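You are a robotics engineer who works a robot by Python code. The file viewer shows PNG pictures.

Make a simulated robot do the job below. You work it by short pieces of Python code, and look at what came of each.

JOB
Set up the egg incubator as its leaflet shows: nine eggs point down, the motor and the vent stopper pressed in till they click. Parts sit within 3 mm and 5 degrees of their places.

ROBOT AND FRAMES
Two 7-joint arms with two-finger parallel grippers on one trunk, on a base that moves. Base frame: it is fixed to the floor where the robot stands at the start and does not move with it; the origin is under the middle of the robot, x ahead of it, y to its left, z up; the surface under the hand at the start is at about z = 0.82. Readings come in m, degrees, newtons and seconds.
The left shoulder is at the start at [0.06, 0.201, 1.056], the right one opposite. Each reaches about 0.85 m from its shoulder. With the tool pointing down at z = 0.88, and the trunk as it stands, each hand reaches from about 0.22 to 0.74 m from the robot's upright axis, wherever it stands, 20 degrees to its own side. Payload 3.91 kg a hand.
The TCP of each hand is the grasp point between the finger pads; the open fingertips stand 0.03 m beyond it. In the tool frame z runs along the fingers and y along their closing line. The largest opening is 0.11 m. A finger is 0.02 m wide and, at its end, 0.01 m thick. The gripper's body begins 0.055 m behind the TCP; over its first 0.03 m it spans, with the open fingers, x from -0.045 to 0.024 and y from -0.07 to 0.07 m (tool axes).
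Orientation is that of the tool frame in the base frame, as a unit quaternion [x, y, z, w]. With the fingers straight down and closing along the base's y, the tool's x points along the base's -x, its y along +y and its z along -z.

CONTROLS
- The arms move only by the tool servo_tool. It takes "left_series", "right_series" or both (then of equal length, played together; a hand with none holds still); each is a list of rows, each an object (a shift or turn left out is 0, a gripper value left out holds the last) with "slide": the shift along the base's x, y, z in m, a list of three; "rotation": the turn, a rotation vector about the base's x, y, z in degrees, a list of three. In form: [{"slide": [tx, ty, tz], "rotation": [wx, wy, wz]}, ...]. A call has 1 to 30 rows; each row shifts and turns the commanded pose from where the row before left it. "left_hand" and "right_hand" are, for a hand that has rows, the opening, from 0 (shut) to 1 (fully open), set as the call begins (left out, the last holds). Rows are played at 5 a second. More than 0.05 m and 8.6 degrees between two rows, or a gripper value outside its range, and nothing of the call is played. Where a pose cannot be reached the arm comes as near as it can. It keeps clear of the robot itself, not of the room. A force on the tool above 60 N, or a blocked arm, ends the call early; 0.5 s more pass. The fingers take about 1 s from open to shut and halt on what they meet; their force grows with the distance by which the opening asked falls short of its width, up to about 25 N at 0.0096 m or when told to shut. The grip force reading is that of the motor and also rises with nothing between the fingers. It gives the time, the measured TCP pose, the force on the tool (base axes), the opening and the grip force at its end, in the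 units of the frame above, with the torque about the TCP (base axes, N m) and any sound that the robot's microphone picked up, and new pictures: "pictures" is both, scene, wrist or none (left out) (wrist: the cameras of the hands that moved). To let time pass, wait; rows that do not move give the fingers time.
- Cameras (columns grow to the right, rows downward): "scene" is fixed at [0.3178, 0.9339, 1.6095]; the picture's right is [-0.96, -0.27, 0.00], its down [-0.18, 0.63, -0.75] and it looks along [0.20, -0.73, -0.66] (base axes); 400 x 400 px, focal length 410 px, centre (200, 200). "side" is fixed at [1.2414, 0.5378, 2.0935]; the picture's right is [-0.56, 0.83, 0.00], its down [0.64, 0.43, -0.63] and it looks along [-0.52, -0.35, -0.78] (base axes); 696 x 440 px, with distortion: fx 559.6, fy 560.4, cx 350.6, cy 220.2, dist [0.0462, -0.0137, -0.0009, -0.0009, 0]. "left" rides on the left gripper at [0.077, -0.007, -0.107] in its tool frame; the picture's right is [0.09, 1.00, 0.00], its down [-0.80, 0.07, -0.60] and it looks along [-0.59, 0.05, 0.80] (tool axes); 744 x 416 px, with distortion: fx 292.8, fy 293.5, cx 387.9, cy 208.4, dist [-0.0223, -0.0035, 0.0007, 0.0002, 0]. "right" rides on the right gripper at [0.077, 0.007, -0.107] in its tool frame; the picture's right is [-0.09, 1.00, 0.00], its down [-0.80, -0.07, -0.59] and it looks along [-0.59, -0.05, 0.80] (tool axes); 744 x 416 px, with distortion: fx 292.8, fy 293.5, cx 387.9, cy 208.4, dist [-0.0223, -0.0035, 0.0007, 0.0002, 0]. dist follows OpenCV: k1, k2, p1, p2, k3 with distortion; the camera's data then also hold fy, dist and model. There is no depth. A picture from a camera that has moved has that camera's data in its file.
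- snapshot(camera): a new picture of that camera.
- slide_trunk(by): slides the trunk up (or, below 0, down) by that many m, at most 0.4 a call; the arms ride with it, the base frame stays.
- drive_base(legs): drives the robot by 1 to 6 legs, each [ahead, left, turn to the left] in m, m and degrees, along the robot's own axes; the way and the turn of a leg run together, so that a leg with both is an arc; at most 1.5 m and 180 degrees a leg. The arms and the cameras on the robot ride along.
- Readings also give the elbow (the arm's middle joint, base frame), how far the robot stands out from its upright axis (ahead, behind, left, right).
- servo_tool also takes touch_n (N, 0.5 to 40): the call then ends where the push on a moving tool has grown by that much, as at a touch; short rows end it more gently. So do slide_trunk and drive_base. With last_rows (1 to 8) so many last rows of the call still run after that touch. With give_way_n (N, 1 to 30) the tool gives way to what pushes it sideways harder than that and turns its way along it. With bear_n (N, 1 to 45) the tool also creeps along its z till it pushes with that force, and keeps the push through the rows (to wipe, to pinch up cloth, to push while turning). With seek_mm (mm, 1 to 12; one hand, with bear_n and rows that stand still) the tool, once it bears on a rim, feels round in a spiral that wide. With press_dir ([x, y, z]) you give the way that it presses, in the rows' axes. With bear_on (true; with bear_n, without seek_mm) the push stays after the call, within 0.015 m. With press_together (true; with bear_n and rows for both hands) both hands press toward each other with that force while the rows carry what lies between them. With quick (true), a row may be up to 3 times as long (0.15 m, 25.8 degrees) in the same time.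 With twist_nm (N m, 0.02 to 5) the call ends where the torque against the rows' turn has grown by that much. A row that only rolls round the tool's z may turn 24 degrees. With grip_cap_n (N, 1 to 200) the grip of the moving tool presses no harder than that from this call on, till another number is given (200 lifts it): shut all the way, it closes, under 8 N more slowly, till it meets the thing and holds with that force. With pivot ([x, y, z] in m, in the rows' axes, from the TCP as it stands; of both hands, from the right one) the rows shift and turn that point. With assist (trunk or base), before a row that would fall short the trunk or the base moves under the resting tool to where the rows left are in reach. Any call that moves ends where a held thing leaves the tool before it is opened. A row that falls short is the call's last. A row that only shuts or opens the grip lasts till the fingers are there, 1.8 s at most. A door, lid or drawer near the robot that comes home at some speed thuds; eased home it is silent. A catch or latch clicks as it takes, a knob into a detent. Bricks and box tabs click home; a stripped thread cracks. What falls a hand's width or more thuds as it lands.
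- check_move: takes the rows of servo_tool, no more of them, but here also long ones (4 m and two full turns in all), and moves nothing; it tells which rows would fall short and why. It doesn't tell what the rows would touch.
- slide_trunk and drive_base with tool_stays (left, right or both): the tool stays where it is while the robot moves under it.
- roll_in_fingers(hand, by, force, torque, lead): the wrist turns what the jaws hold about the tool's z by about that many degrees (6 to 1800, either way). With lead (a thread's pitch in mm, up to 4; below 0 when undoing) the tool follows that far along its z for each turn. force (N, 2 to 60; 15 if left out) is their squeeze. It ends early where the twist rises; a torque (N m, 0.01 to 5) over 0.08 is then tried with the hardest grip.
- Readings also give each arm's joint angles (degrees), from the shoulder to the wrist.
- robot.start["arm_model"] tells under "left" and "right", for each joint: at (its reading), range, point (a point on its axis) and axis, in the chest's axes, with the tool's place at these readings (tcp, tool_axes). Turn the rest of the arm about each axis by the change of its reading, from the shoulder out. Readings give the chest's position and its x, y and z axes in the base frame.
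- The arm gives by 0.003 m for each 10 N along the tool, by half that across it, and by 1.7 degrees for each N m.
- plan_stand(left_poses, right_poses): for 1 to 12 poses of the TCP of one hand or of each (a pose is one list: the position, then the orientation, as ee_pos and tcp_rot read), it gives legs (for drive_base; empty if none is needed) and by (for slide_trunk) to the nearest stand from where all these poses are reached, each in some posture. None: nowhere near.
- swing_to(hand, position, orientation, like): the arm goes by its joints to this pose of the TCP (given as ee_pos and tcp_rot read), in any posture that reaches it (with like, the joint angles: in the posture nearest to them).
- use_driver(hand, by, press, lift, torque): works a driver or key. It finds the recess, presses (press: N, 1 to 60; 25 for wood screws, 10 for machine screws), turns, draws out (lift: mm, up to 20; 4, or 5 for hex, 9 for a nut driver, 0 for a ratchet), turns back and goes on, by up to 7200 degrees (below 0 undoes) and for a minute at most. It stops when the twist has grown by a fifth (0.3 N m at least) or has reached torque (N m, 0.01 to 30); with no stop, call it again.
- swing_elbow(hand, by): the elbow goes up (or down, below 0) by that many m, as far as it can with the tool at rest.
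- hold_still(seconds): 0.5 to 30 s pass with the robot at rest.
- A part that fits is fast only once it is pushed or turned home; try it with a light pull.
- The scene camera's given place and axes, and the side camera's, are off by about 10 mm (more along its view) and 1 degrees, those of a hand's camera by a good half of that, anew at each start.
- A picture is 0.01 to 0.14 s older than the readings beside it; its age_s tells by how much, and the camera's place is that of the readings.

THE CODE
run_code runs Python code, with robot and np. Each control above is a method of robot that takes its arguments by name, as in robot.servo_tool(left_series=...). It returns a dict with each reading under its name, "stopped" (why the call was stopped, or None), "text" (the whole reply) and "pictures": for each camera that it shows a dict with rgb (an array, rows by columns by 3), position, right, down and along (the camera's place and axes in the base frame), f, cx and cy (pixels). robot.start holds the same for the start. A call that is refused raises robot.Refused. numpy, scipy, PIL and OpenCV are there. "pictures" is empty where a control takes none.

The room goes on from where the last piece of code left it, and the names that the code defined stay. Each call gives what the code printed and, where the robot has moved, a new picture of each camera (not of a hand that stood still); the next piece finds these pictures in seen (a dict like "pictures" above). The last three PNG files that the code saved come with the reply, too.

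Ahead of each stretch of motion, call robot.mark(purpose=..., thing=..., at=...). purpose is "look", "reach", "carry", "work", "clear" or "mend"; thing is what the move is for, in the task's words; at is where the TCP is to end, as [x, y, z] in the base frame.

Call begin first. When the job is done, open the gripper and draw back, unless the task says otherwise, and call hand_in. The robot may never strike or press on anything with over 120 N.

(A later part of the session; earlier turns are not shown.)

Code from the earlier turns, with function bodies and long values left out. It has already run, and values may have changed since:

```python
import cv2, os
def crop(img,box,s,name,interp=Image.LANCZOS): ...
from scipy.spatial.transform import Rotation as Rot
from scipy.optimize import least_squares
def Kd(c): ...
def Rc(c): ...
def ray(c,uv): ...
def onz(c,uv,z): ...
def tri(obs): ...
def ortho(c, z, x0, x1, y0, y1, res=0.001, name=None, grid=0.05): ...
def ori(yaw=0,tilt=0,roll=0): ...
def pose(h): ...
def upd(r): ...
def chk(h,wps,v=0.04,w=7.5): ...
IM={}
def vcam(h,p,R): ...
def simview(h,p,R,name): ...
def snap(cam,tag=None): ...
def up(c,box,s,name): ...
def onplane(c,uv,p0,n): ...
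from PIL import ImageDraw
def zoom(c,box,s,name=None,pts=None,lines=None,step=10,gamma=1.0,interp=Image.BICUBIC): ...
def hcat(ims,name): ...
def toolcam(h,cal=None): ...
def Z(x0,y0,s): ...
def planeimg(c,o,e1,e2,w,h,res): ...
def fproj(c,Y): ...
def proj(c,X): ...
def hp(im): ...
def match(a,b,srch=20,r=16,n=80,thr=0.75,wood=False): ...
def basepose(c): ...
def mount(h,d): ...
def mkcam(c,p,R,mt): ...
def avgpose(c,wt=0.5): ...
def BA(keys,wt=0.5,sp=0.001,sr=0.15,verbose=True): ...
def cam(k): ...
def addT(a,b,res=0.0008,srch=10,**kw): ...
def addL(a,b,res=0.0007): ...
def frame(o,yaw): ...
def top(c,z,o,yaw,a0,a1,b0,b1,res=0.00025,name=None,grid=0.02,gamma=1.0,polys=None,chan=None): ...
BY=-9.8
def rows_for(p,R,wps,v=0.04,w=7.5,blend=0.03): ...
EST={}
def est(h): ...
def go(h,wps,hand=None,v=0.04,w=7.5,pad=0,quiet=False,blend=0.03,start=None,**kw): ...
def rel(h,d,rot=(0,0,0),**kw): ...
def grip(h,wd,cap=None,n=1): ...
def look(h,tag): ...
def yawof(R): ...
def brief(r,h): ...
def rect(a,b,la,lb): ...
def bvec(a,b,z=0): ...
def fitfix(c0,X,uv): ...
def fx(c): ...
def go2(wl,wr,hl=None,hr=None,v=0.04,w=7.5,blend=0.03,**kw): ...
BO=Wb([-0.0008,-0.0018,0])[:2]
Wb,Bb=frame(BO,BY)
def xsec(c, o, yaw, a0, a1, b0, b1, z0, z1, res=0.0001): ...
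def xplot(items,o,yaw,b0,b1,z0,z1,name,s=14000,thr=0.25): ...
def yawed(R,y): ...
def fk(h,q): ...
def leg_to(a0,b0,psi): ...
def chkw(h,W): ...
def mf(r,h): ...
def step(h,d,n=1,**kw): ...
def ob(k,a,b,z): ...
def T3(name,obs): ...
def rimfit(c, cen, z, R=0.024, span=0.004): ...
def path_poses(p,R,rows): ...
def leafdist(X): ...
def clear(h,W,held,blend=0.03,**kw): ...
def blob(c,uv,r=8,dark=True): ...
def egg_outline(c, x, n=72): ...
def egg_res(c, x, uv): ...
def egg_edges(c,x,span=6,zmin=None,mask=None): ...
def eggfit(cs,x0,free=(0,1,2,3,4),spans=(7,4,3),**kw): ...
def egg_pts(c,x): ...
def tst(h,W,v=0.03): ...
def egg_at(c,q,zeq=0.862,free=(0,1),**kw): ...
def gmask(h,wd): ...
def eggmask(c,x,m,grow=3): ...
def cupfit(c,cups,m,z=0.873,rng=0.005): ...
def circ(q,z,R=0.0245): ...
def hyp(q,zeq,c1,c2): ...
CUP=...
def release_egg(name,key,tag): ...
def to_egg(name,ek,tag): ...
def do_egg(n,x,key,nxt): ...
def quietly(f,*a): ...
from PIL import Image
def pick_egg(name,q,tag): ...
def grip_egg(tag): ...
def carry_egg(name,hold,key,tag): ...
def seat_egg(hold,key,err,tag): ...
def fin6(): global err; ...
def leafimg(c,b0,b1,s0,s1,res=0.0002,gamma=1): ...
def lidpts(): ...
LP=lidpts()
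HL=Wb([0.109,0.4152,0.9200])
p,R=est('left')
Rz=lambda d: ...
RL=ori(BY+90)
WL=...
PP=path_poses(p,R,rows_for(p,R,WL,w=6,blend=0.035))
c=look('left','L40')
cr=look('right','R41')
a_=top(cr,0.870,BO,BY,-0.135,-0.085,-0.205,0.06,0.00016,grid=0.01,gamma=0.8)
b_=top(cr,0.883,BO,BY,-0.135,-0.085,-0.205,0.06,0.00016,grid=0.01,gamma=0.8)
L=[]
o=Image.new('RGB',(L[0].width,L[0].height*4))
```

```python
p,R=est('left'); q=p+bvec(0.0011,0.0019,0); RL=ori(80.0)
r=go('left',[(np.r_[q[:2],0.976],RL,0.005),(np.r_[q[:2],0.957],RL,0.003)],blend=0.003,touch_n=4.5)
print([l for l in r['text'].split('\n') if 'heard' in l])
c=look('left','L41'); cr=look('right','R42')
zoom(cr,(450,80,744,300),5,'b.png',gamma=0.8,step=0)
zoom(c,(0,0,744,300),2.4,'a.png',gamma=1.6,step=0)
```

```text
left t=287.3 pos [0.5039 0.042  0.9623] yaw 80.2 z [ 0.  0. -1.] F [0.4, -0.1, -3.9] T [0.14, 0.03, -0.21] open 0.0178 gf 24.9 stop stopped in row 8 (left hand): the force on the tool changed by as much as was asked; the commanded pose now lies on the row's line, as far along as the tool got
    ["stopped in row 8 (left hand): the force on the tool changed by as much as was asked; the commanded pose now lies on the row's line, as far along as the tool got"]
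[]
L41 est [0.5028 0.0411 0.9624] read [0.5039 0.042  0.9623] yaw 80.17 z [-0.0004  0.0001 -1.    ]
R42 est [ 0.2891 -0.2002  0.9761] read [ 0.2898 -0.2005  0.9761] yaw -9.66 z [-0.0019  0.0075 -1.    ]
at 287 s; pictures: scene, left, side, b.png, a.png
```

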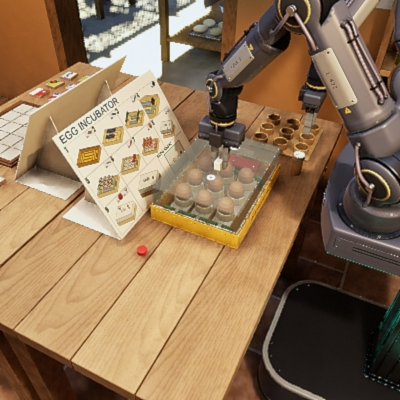

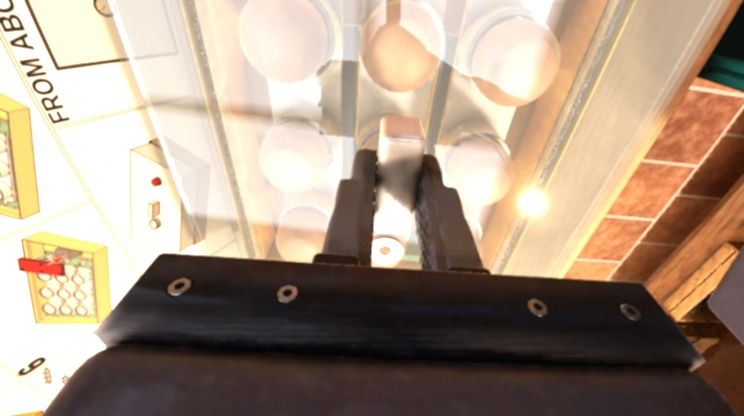

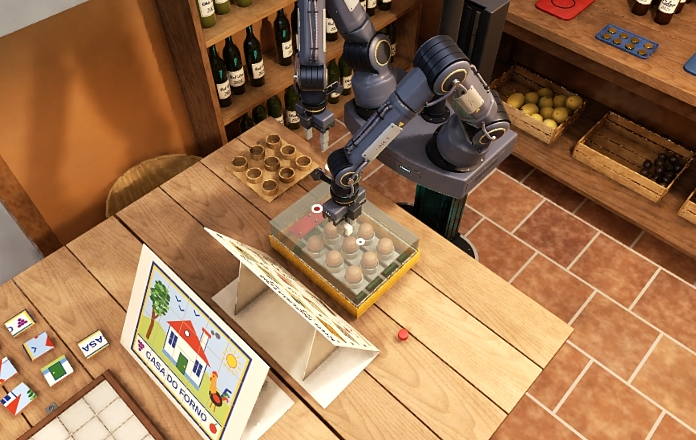

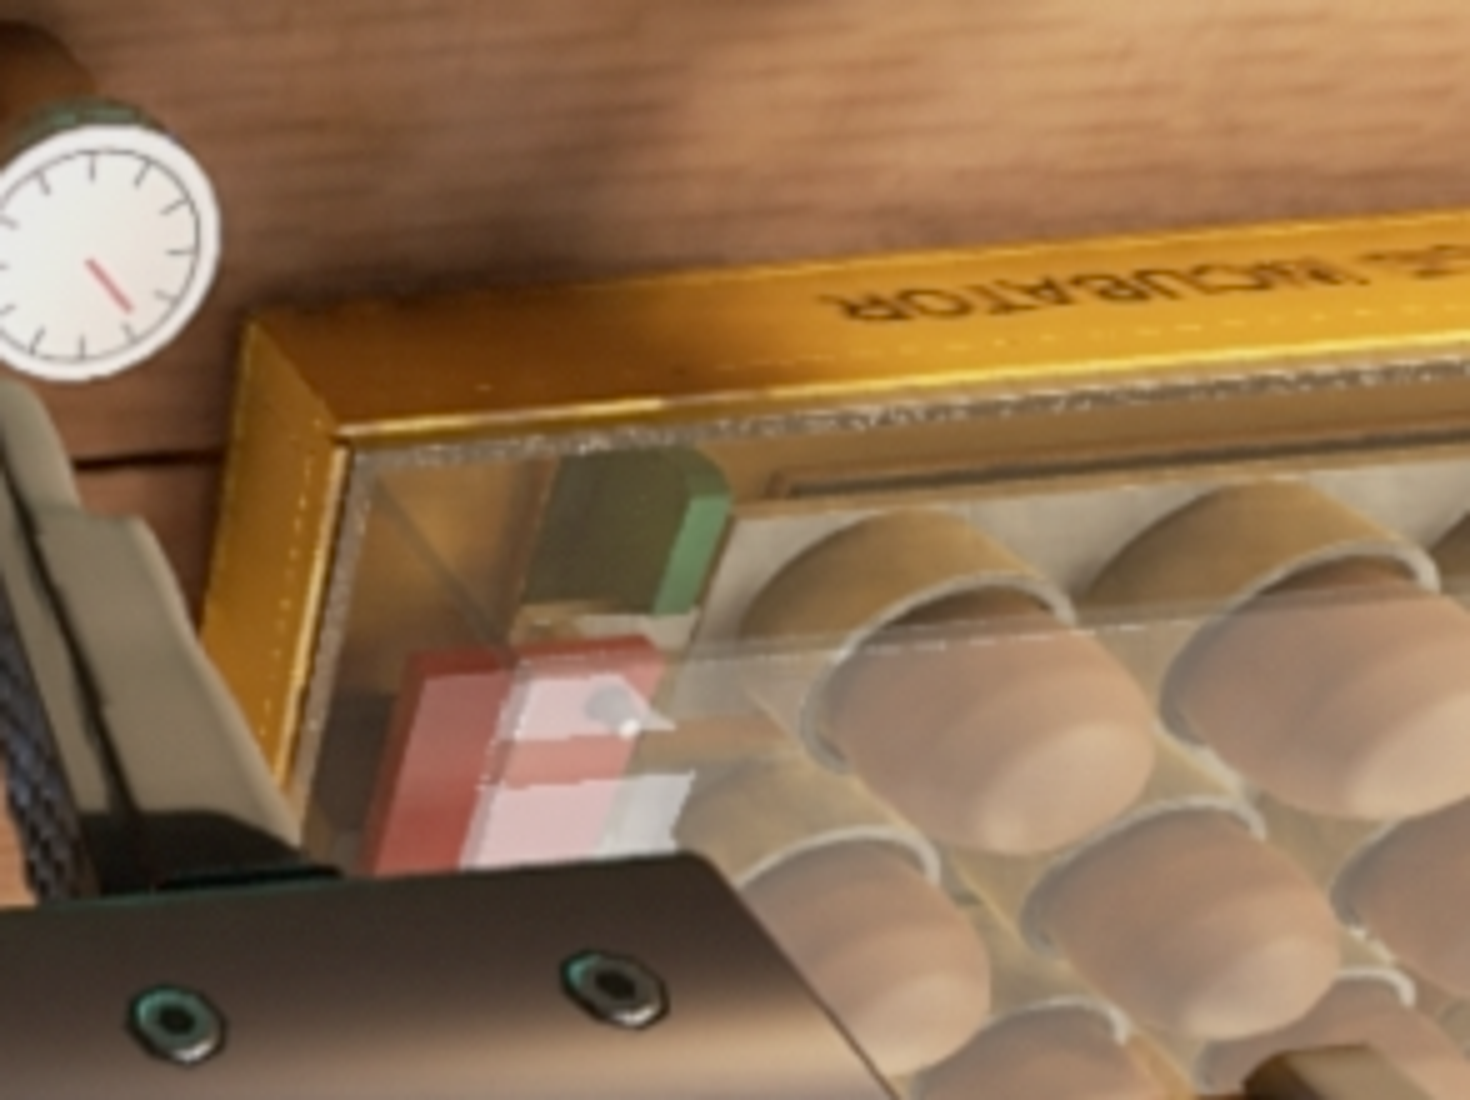

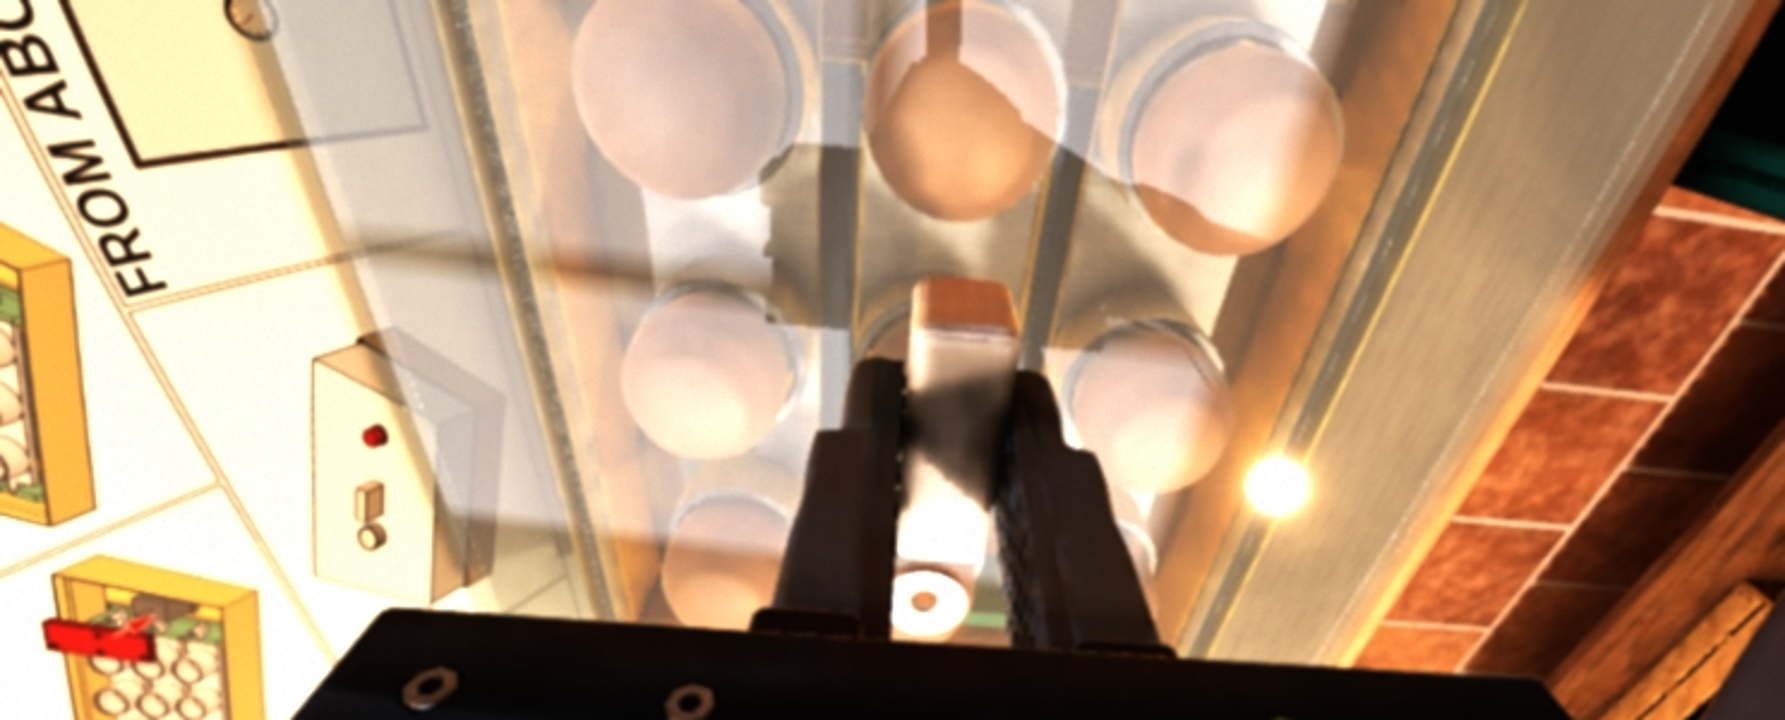

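```python
r=step('left',[0,0,-0.0035],n=2); brief(r,'left')
c=look('left','L42'); cr=look('right','R43')
s=fx(snap('scene','sc7')); sd=fx(snap('side','si7'))
hcat([zoom(s,(140,110,300,260),5,step=0),zoom(sd,(255,165,435,325),4.7,step=0)],'a.png')
zoom(cr,(450,80,744,300),5,'b.png',gamma=0.8,step=0)
```

```text
left [0.5041, 0.0419, 0.9623] [-0.73  2.87  4.43] None []
left t=288.3 pos [0.5041 0.0419 0.9623] yaw 80.2 z [ 0.  0. -1.] F [-0.8, 2.9, 3.7] T [0.0, 0.14, -0.16] open 0.0178 gf 24.7 stop None
L42 est [0.503  0.041  0.9624] read [0.5041 0.0419 0.9623] yaw 80.14 z [-0.0005  0.     -1.    ]
R43 est [ 0.2892 -0.1998  0.9759] read [ 0.2896 -0.2003  0.976 ] yaw -9.62 z [-0.0014  0.0077 -1.    ]
at 288 s; pictures: scene, side, a.png, b.png
```

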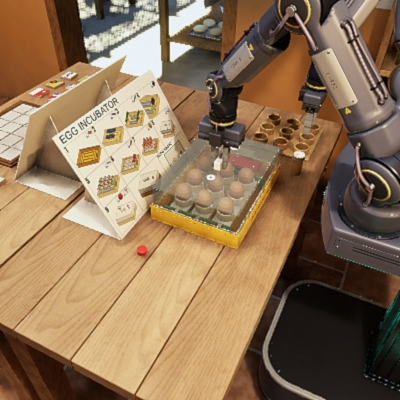

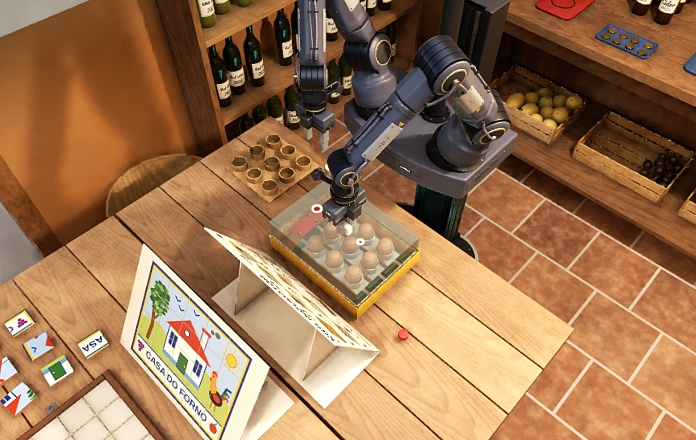

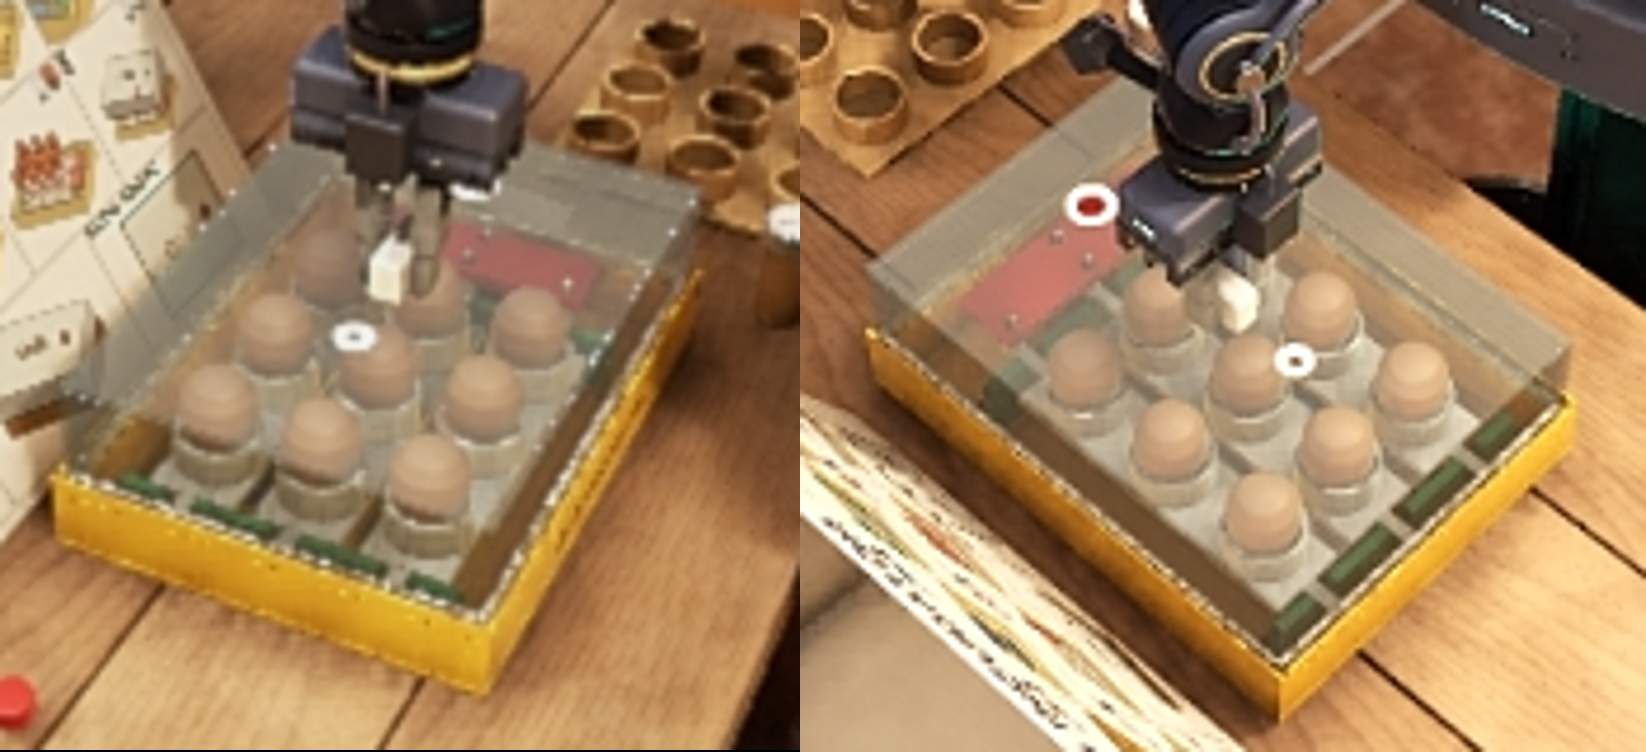

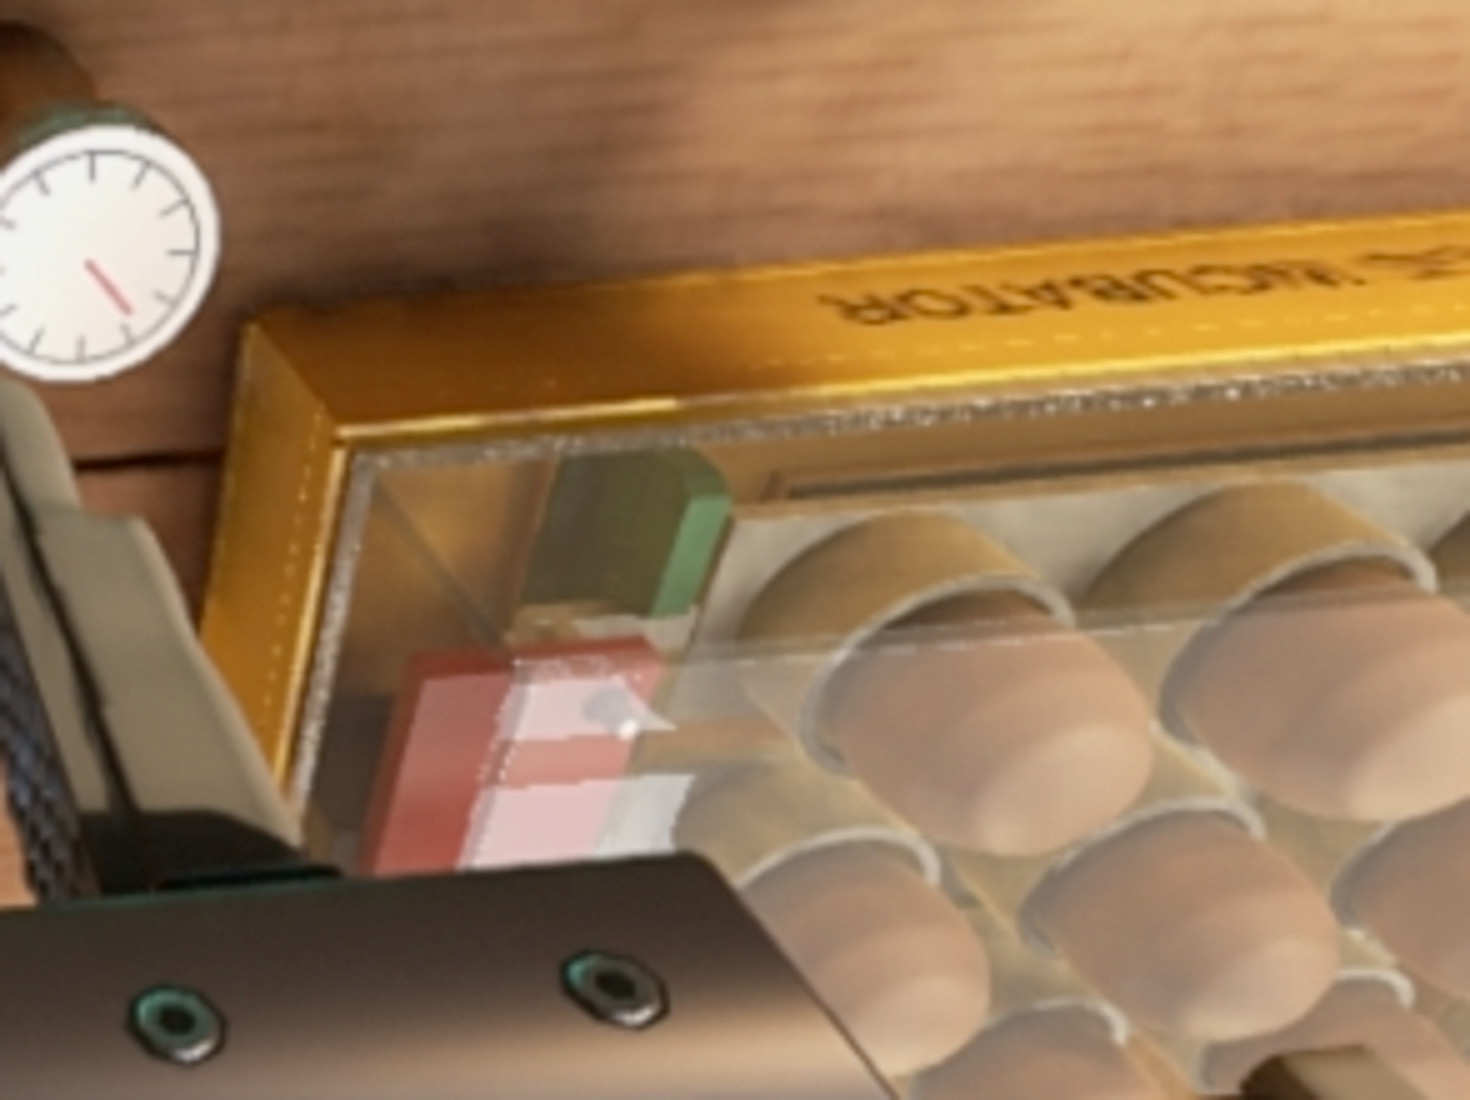

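```python
ST=Wb([0.081,0.259,0.84])
L=[]
for t in IM:
    if t[0] not in 'LRE' or t=='Rtmp': continue
    try: c=cam(t)
    except Exception as ex: continue
    v=ST-c['position']; 
    if v@np.array(c['along'])<0.3*np.linalg.norm(v): continue
    uv=proj(c,ST[None])[0]
    if 15<uv[0]<730 and 15<uv[1]<400:
        px=c['rgb'][int(uv[1]),int(uv[0])].astype(int)
        if px[0]>120 and px[0]>1.7*px[1]: L.append((t,np.round(uv),round(np.linalg.norm(v),3),round(np.degrees(np.arccos(-v[2]/np.linalg.norm(v))))))
for l in L: print(l)
L.sort(key=lambda l:l[2]); sel=L[:4]+sorted(L,key=lambda l:-l[3])[:4]
ims_=[zoom(cam(t),(uv[0]-30,uv[1]-30,uv[0]+30,uv[1]+30),7,step=0,gamma=1.3) for t,uv,_,_ in sel]
hcat(ims_[:4],'a.png'); hcat(ims_[4:],'b.png'); print([s[0] for s in sel])
p,R=est('left')
for yw in (-10,20,35):
    chkw('left',[(p+[0,0,0.04],R),(Wb([0.081,0.259,0.99]),ori(yw)),(Wb([0.081,0.259,0.86]),ori(yw)),(Wb([0.081,0.259,1.0]),ori(yw)),(Wb([0,-0.1235,1.0]),ori(yw)),(Wb([0,-0.1235,0.95]),ori(yw))])
```

```text
('L3', array([616., 195.]), np.float64(0.414), 50)
('L12', array([369., 190.]), np.float64(0.343), 33)
('L13', array([272., 150.]), np.float64(0.355), 33)
('R12', array([558., 241.]), np.float64(0.301), 51)
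('L30', array([ 70., 369.]), np.float64(0.4), 73)
('L36', array([200.,  65.]), np.float64(0.305), 32)
('E1c', array([639., 132.]), np.float64(0.288), 45)
('E1d', array([669., 146.]), np.float64(0.27), 49)
('E1e', array([670., 145.]), np.float64(0.269), 49)
('E2c', array([612., 198.]), np.float64(0.315), 50)
('E2d', array([635., 216.]), np.float64(0.297), 54)
('E2e', array([635., 217.]), np.float64(0.298), 54)
('E3c', array([587., 249.]), np.float64(0.352), 54)
('E5c', array([689., 192.]), np.float64(0.359), 55)
('E5d', array([719., 214.]), np.float64(0.346), 60)
('E5e', array([720., 214.]), np.float64(0.346), 60)
('E6c', array([657., 243.]), np.float64(0.391), 58)
('E6d', array([683., 262.]), np.float64(0.379), 62)
('E6e', array([683., 261.]), np.float64(0.379), 62)
('E9c', array([724., 237.]), np.float64(0.441), 62)
('L37', array([197.,  64.]), np.float64(0.305), 32)
('L38', array([140.,  57.]), np.float64(0.243), 39)
('L39', array([124.,  62.]), np.float64(0.236), 41)
['L39', 'L38', 'E1e', 'E1d', 'L30', 'E6d', 'E6e', 'E9c']
left every row is in reach
left every row is in reach
left every row is in reach
at 288 s; pictures: scene, side, a.png, b.png
```

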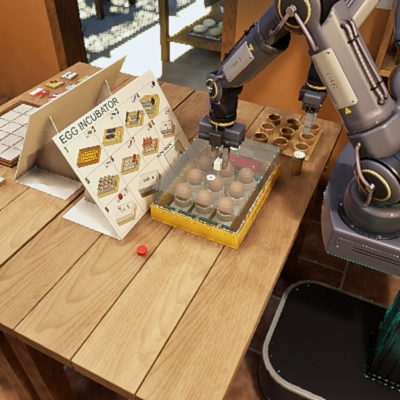

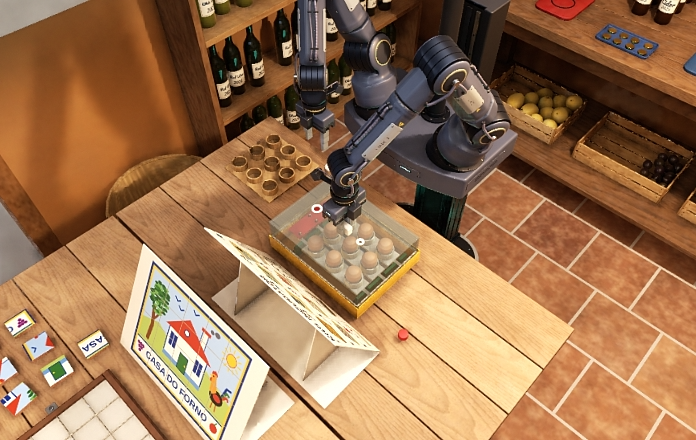

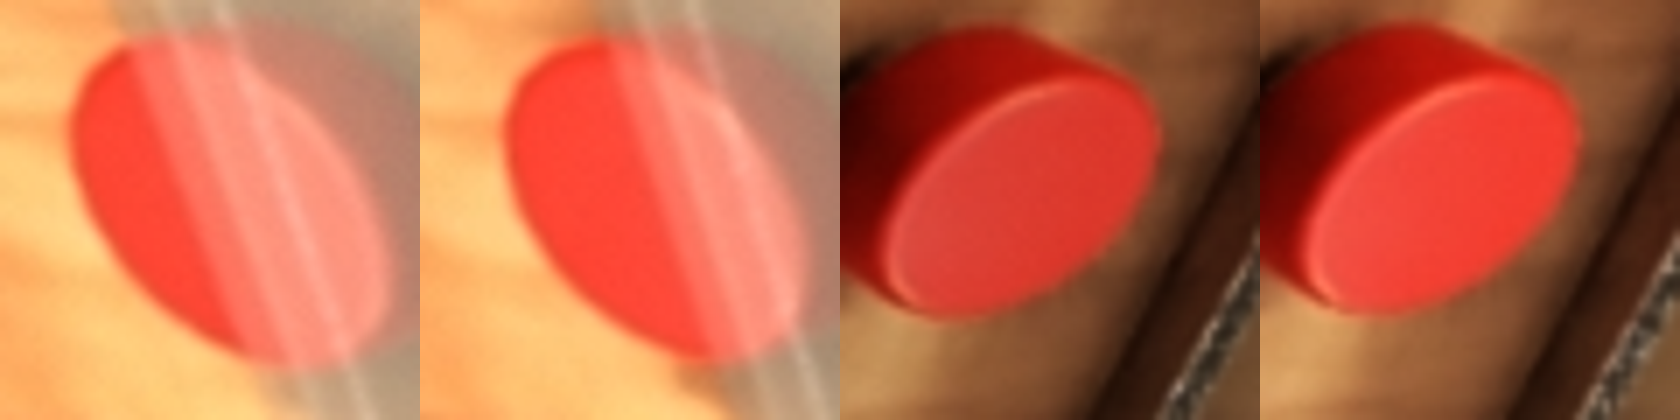

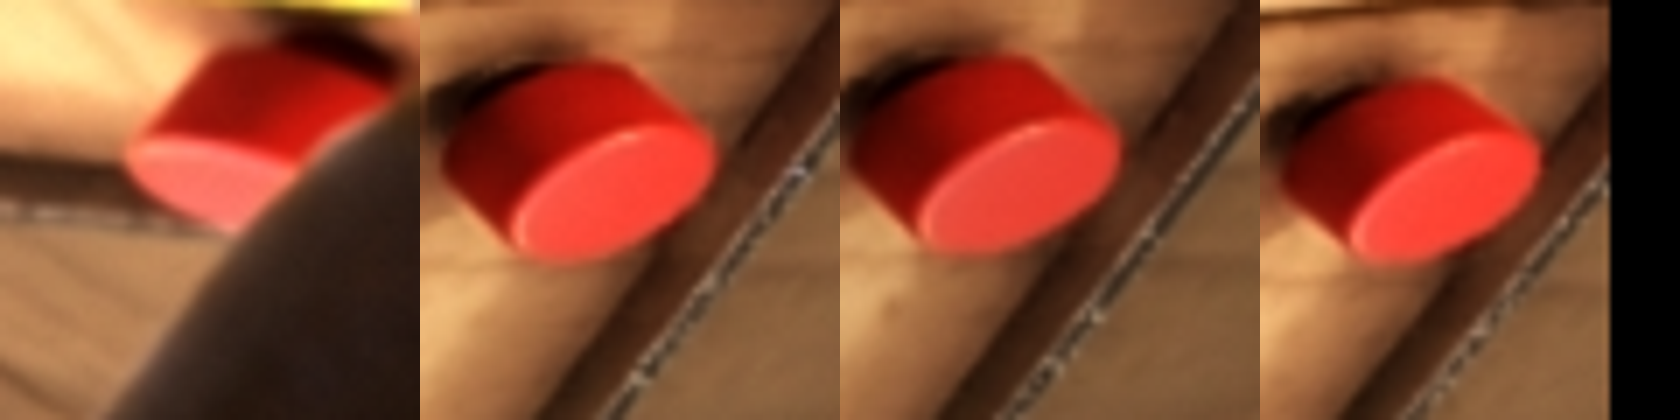

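```python
p,R=est('left')
robot.mark(purpose='clear',thing='lid',at=(p+[0,0,0.04]).tolist())
r=grip('left',0.046)
RS=ori(35)
W=[(p+[0,0,0.05],R,0.022),(Wb([0.075,0.235,0.995]),RS,0.045),(Wb([0.081,0.259,0.905]),RS,0.03)]
clear('left',W,np.zeros((1,3)),blend=0.02)
robot.mark(purpose='reach',thing='vent stopper',at=Wb([0.081,0.259,0.858]).tolist())
r=go('left',W,blend=0.02)
c=look('left','L43')
zoom(c,(280,40,520,240),5,'a.png',gamma=1.5,step=0)
s=fx(snap('scene','sc8')); sd=fx(snap('side','si8'))
hcat([zoom(s,(140,110,300,260),5,step=0),zoom(sd,(255,165,435,325),4.7,step=0)],'b.png')
```

```text
left t=289.9 pos [0.5021 0.0406 0.9628] yaw 80.0 z [ 0.  0. -1.] F [0.5, 0.4, 0.4] T [-0.02, 0.0, -0.01] open 0.0461 gf 0.1 stop None
rows 11 leaflet clearance held 0.104 gripper 0.056
left t=292.7 pos [0.6321 0.3044 0.9   ] yaw 35.0 z [-0.0001 -0.0063 -1.    ] F [0.0, 0.5, 0.1] T [0.0, -0.01, 0.01] open 0.0461 gf 0.1 stop None
L43 est [0.6312 0.3042 0.9009] read [0.6321 0.3044 0.9   ] yaw 34.99 z [ 0.     -0.0062 -1.    ]
at 293 s; pictures: scene, left, side, a.png, b.png
```

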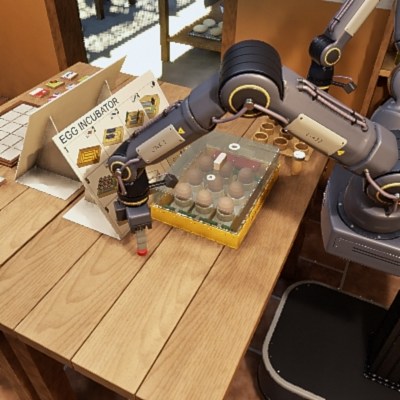

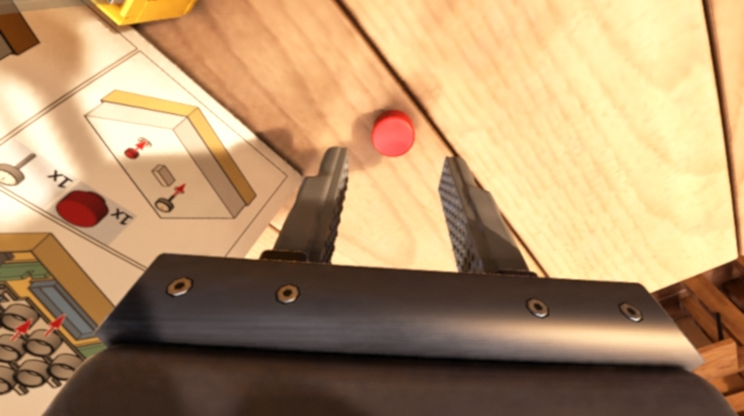

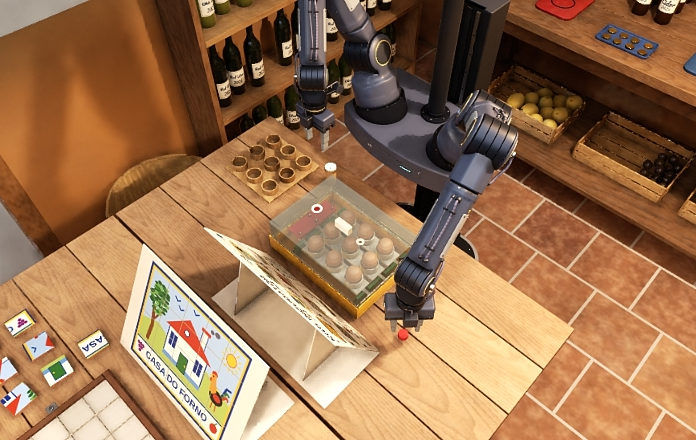

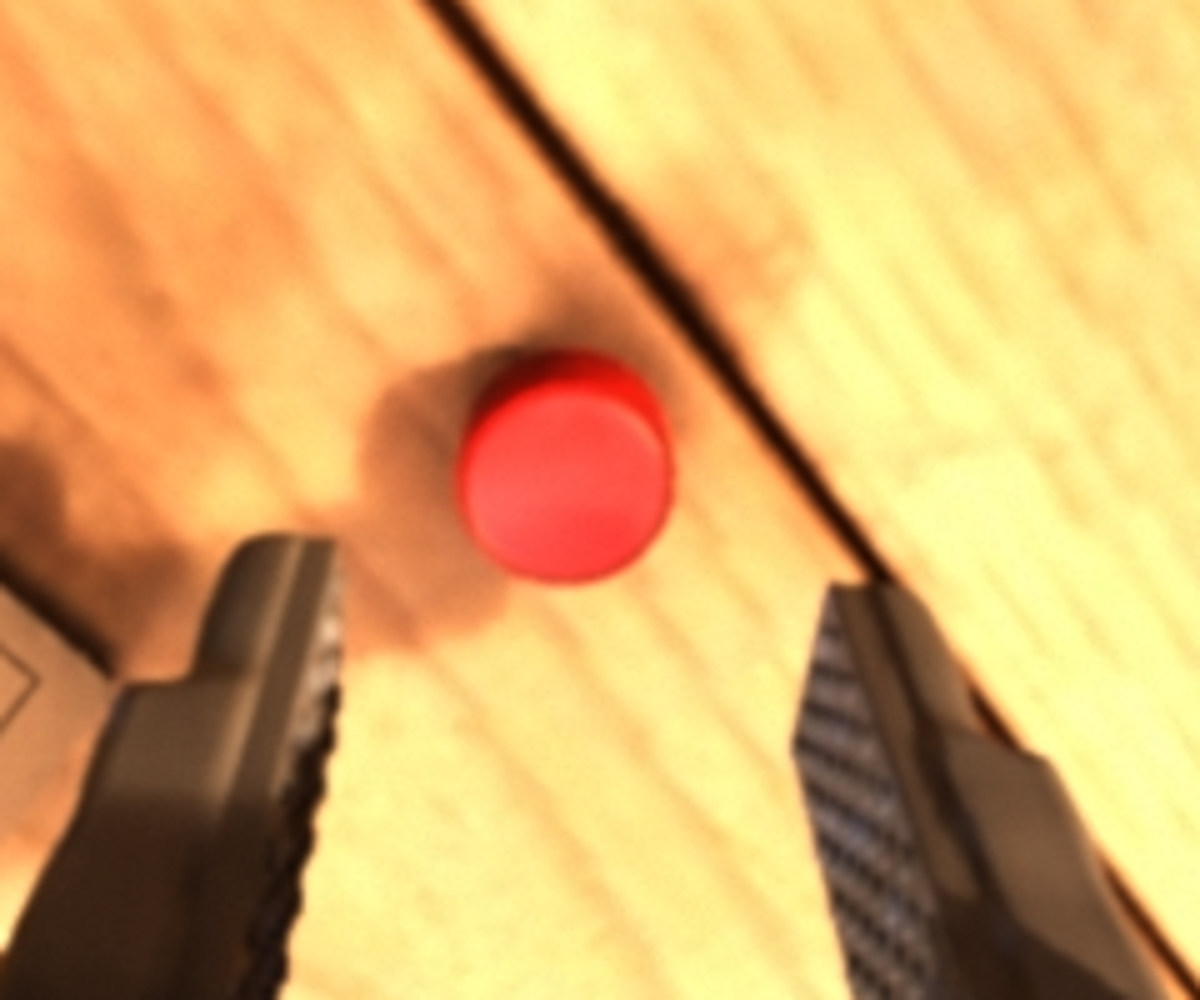

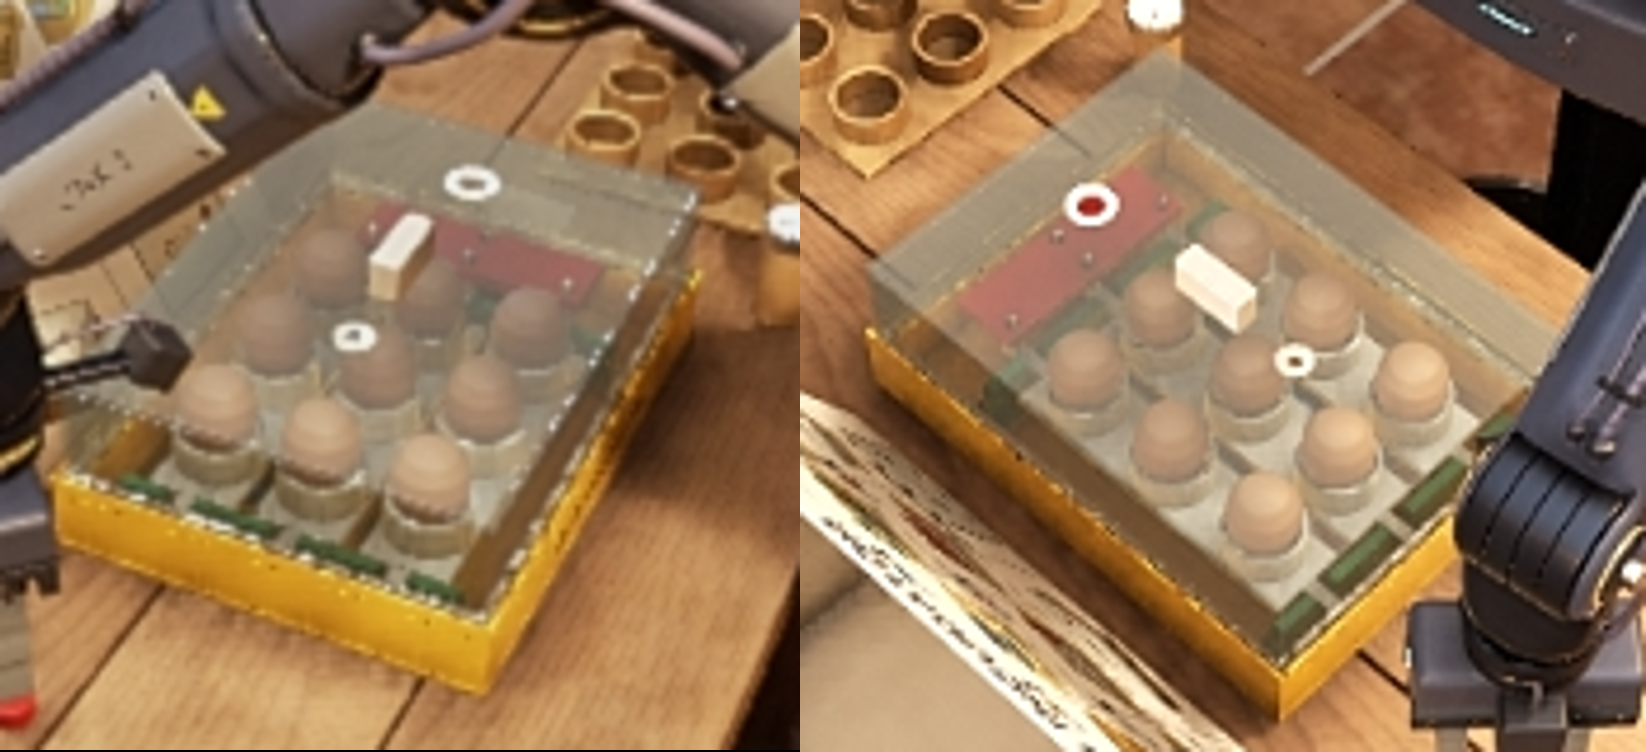

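```python
c=cam('L43')
leafimg(c,0.13,0.25,0.0,0.11,0.0001,1.5).save('a.png')
THc=Wb([-0.1665,-0.2385,0.888])
L=[]
for t in IM:
    if t[0] not in 'LRE' or t=='Rtmp': continue
    try: c=cam(t)
    except Exception as ex: continue
    v=THc-c['position']
    if v@np.array(c['along'])<0.3*np.linalg.norm(v): continue
    uv=proj(c,THc[None])[0]
    if 25<uv[0]<720 and 20<uv[1]<400:
        px=c['rgb'][int(uv[1])-3:int(uv[1])+4,int(uv[0])-3:int(uv[0])+4].reshape(-1,3).mean(0)
        if px.min()>150: L.append((t,np.round(uv),round(np.linalg.norm(v),3),round(np.degrees(np.arccos(-v[2]/np.linalg.norm(v))))))
print(L)
for t,uv,_,_ in L:
    c=cam(t); q,rad=rimfit(c,THc,0.888,R=0.0185,span=0.003); print(t,Bb(q),round(rad,4),Bb(c['position']))
sel=sorted(L,key=lambda l:-l[3])[:4]
hcat([zoom(cam(t),(uv[0]-80,uv[1]-70,uv[0]+45,uv[1]+45),3.8,step=0,gamma=0.7) for t,uv,_,_ in sel],'b.png'); print([s[0] for s in sel])
```

```text
[('L17', array([104., 287.]), np.float64(0.244), 64), ('L18', array([ 71., 325.]), np.float64(0.233), 70), ('L19', array([ 69., 327.]), np.float64(0.231), 70), ('L20', array([ 69., 327.]), np.float64(0.231), 70), ('L21', array([186., 243.]), np.float64(0.296), 54), ('L22', array([172., 252.]), np.float64(0.311), 56), ('E8', array([706., 108.]), np.float64(0.235), 50), ('E9', array([575., 120.]), np.float64(0.191), 38), ('E9a', array([641., 168.]), np.float64(0.157), 49), ('E9b', array([642., 169.]), np.float64(0.157), 49), ('R40', array([466., 131.]), np.float64(0.219), 26), ('R41', array([467., 132.]), np.float64(0.219), 27), ('R42', array([467., 132.]), np.float64(0.219), 27), ('R43', array([466., 132.]), np.float64(0.219), 27)]
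L17 [-0.1666 -0.2379  0.888 ] 0.0173 [-0.0113 -0.084   0.9948]
L18 [-0.1677 -0.2388  0.888 ] 0.0174 [-0.0094 -0.087   0.9692]
L19 [-0.1673 -0.239   0.888 ] 0.0177 [-0.0111 -0.0877  0.9679]
L20 [-0.1675 -0.2391  0.888 ] 0.0173 [-0.0112 -0.0875  0.9678]
L21 [-0.1665 -0.2371  0.888 ] 0.0175 [-0.011  -0.0571  1.0633]
L22 [-0.1659 -0.2376  0.888 ] 0.019 [-0.0714  0.001   1.0627]
E8 [-0.1665 -0.2386  0.888 ] 0.0186 [-0.2307 -0.4066  1.0395]
E9 [-0.1669 -0.2383  0.888 ] 0.0184 [-0.2315 -0.3358  1.0396]
E9a [-0.1674 -0.2402  0.888 ] 0.0183 [-0.2328 -0.3377  0.9905]
E9b [-0.1673 -0.2403  0.888 ] 0.0183 [-0.2325 -0.3377  0.9908]
R40 [-0.1665 -0.2376  0.888 ] 0.0184 [-0.2507 -0.2876  1.0837]
R41 [-0.167  -0.2382  0.888 ] 0.0185 [-0.2497 -0.2903  1.0838]
R42 [-0.167  -0.2383  0.888 ] 0.0184 [-0.2501 -0.2903  1.0841]
R43 [-0.1669 -0.2381  0.888 ] 0.0184 [-0.2501 -0.29    1.0838]
['L18', 'L19', 'L20', 'L17']
at 293 s; pictures: a.png, b.png
```

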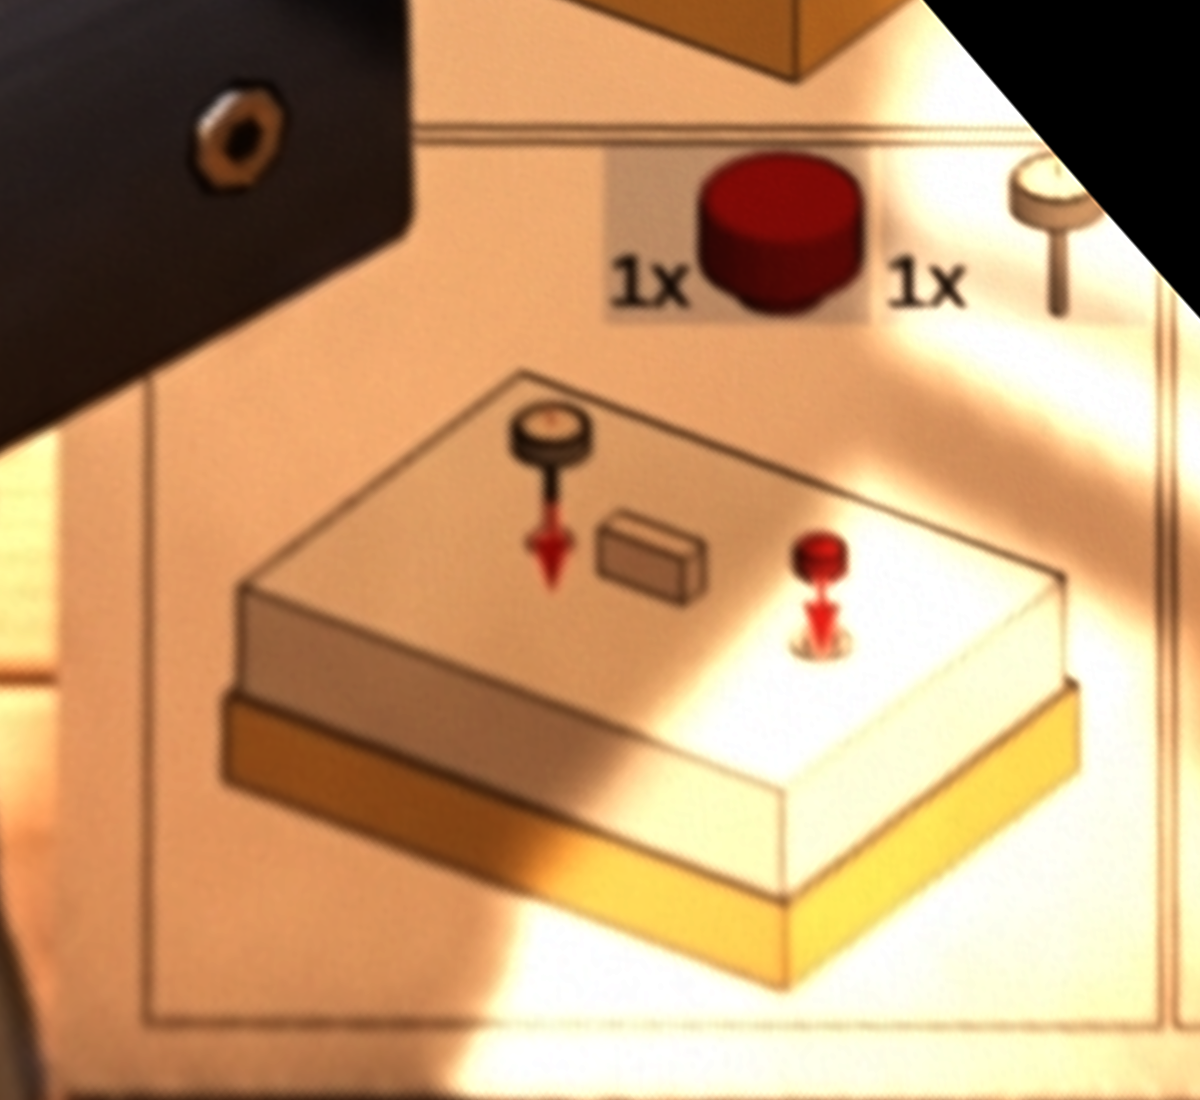

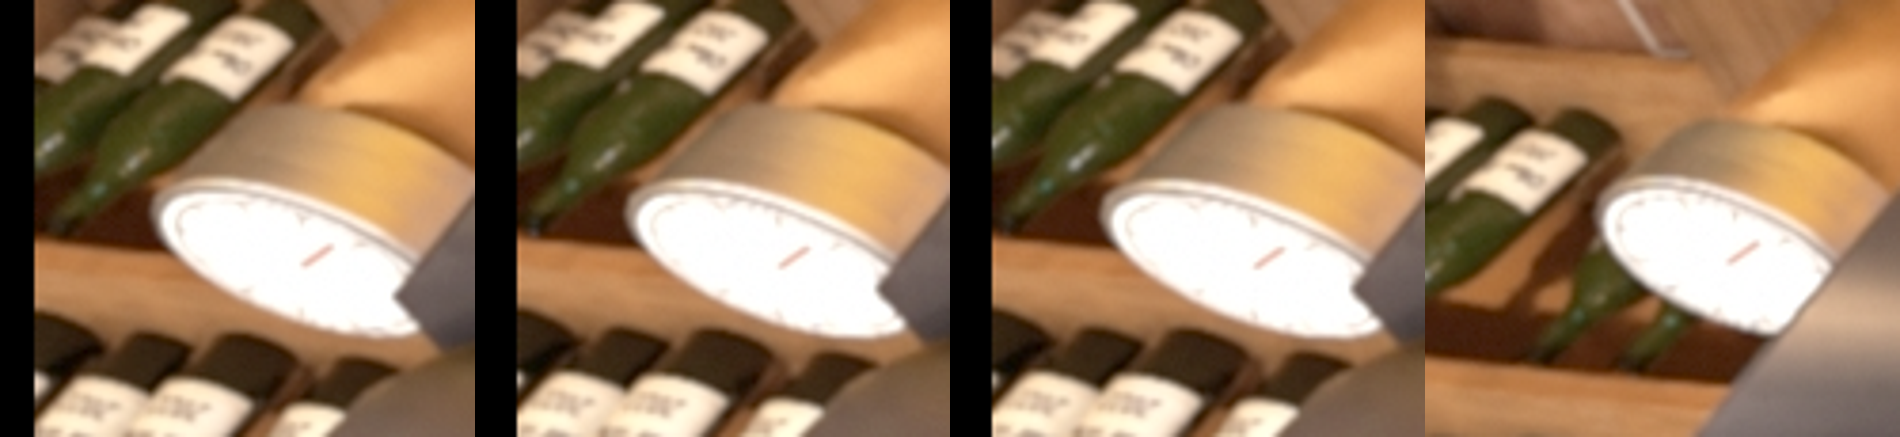

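```python
def ring(cen,z,r,n=40):
    t=np.linspace(0,2*np.pi,n+1); return np.c_[cen[0]+r*np.cos(t),cen[1]+r*np.sin(t),np.full(n+1,z)]
def sideview(c,cen,z0,z1,half=0.03,res=0.0001,gamma=1.0,off=0.0):
    # vertical plane through cen (shifted by off toward the camera), facing the camera
    v=np.r_[cen[:2]-c['position'][:2],0]; v/=np.linalg.norm(v); rgt=np.array([v[1],-v[0],0])
    o=np.r_[cen[:2],z1]-rgt*half-v*off
    im,_,_=planeimg(c,o,rgt,np.array([0,0,-1.]),int(2*half/res),int((z1-z0)/res),res)
    im=Image.fromarray((255*(im/255.)**gamma).astype(np.uint8)); d=ImageDraw.Draw(im)
    for z in np.arange(np.ceil(z0/0.005)*0.005,z1,0.005):
        y=(z1-z)/res; d.line([(0,y),(10,y)],fill=(0,255,255)); d.text((12,y-5),'%d'%round(z*1e3),fill=(0,255,255)); d.line([(half/res-6,y),(half/res+6,y)],fill=(0,255,255))
    return im
THc=Wb([-0.1668,-0.2383,0.888])
hcat([sideview(cam(t),THc,0.81,0.91,off=0.0185,res=0.000125,gamma=g) for t,g in (('L18',1.3),('L17',1.3),('E8',0.6),('E9b',0.6))],'a.png')
c=cam('L43')
def redfit(c,cen,z,r=0.013):
    g=c['rgb'].astype(np.float32); cc=dict(c); m=np.clip(g[...,0]-g[...,1]*1.0,0,255); cc['rgb']=np.dstack([m]*3); return cc
# silhouette fit of the stopper's head over several views
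def cyl_sil(c,x):
    P_=proj(c,np.r_[ring(x[:2],x[2],x[4],60),ring(x[:2],x[3],x[4],60)]); h=cv2.convexHull(P_.astype(np.float32))[:,0]; return h
def redcont(c,cen,box=40):
    uv=proj(c,np.array(cen)[None])[0]; g=c['rgb'].astype(np.float32)+5; m=(g[...,0]-g[...,1])/g[...,0]
    u0,v0=int(uv[0])-box,int(uv[1])-box; sub=m[max(v0,0):v0+2*box,max(u0,0):u0+2*box]; big=cv2.resize(sub,None,fx=4,fy=4,interpolation=cv2.INTER_CUBIC)
    B=(big>0.58).astype(np.uint8); cs,_=cv2.findContours(B,cv2.RETR_EXTERNAL,cv2.CHAIN_APPROX_NONE); k=max(cs,key=cv2.contourArea)[:,0]
    return (k+0.5)/4-0.5+[max(u0,0),max(v0,0)]
tags=['L43','L37','E1d','E2d','E6d','L12']
CT={t:redcont(cam(t),ST) for t in tags}
def res(x):
    o=[]
    for i,t in enumerate(tags):
        h=cyl_sil(cam(t),x)+x[5+2*i:7+2*i]; o+=[cv2.pointPolygonTest(h.astype(np.float32),(float(u),float(v)),True) for u,v in CT[t][::6]]
    return np.r_[o,x[5:]*0.7]
s=least_squares(res,[*ST[:2],0.84,0.826,0.013]+[0]*12,loss='soft_l1',f_scale=0.4,diff_step=None,x_scale=[1e-3]*5+[1]*12,jac=lambda x:np.array([(res(x+d)-res(x-d))/(2*d.sum()) for d in np.diag([1e-4]*5+[0.1]*12)]).T)
print(Bb(s.x[:3]),s.x[2:5],s.x[5:])
LL=[]
for i,t in enumerate(tags[:5]):
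    cc=cam(t); uv=proj(cc,ST[None])[0]; h=cyl_sil(cc,s.x)+s.x[5+2*i:7+2*i]
    LL.append(zoom(cc,(uv[0]-38,uv[1]-35,uv[0]+32,uv[1]+35),5,step=0,lines=[np.r_[h,h[:1]]]))
hcat(LL,'b.png')
```

```text
[0.0796 0.2565 0.8391] [0.8391 0.8236 0.0105] [-0.8988 -0.5656  3.1637  1.526   0.0955  0.3159 -0.154  -0.5281  0.0345 -1.1552  0.1093 -0.5077]
at 293 s; pictures: a.png, b.png
```

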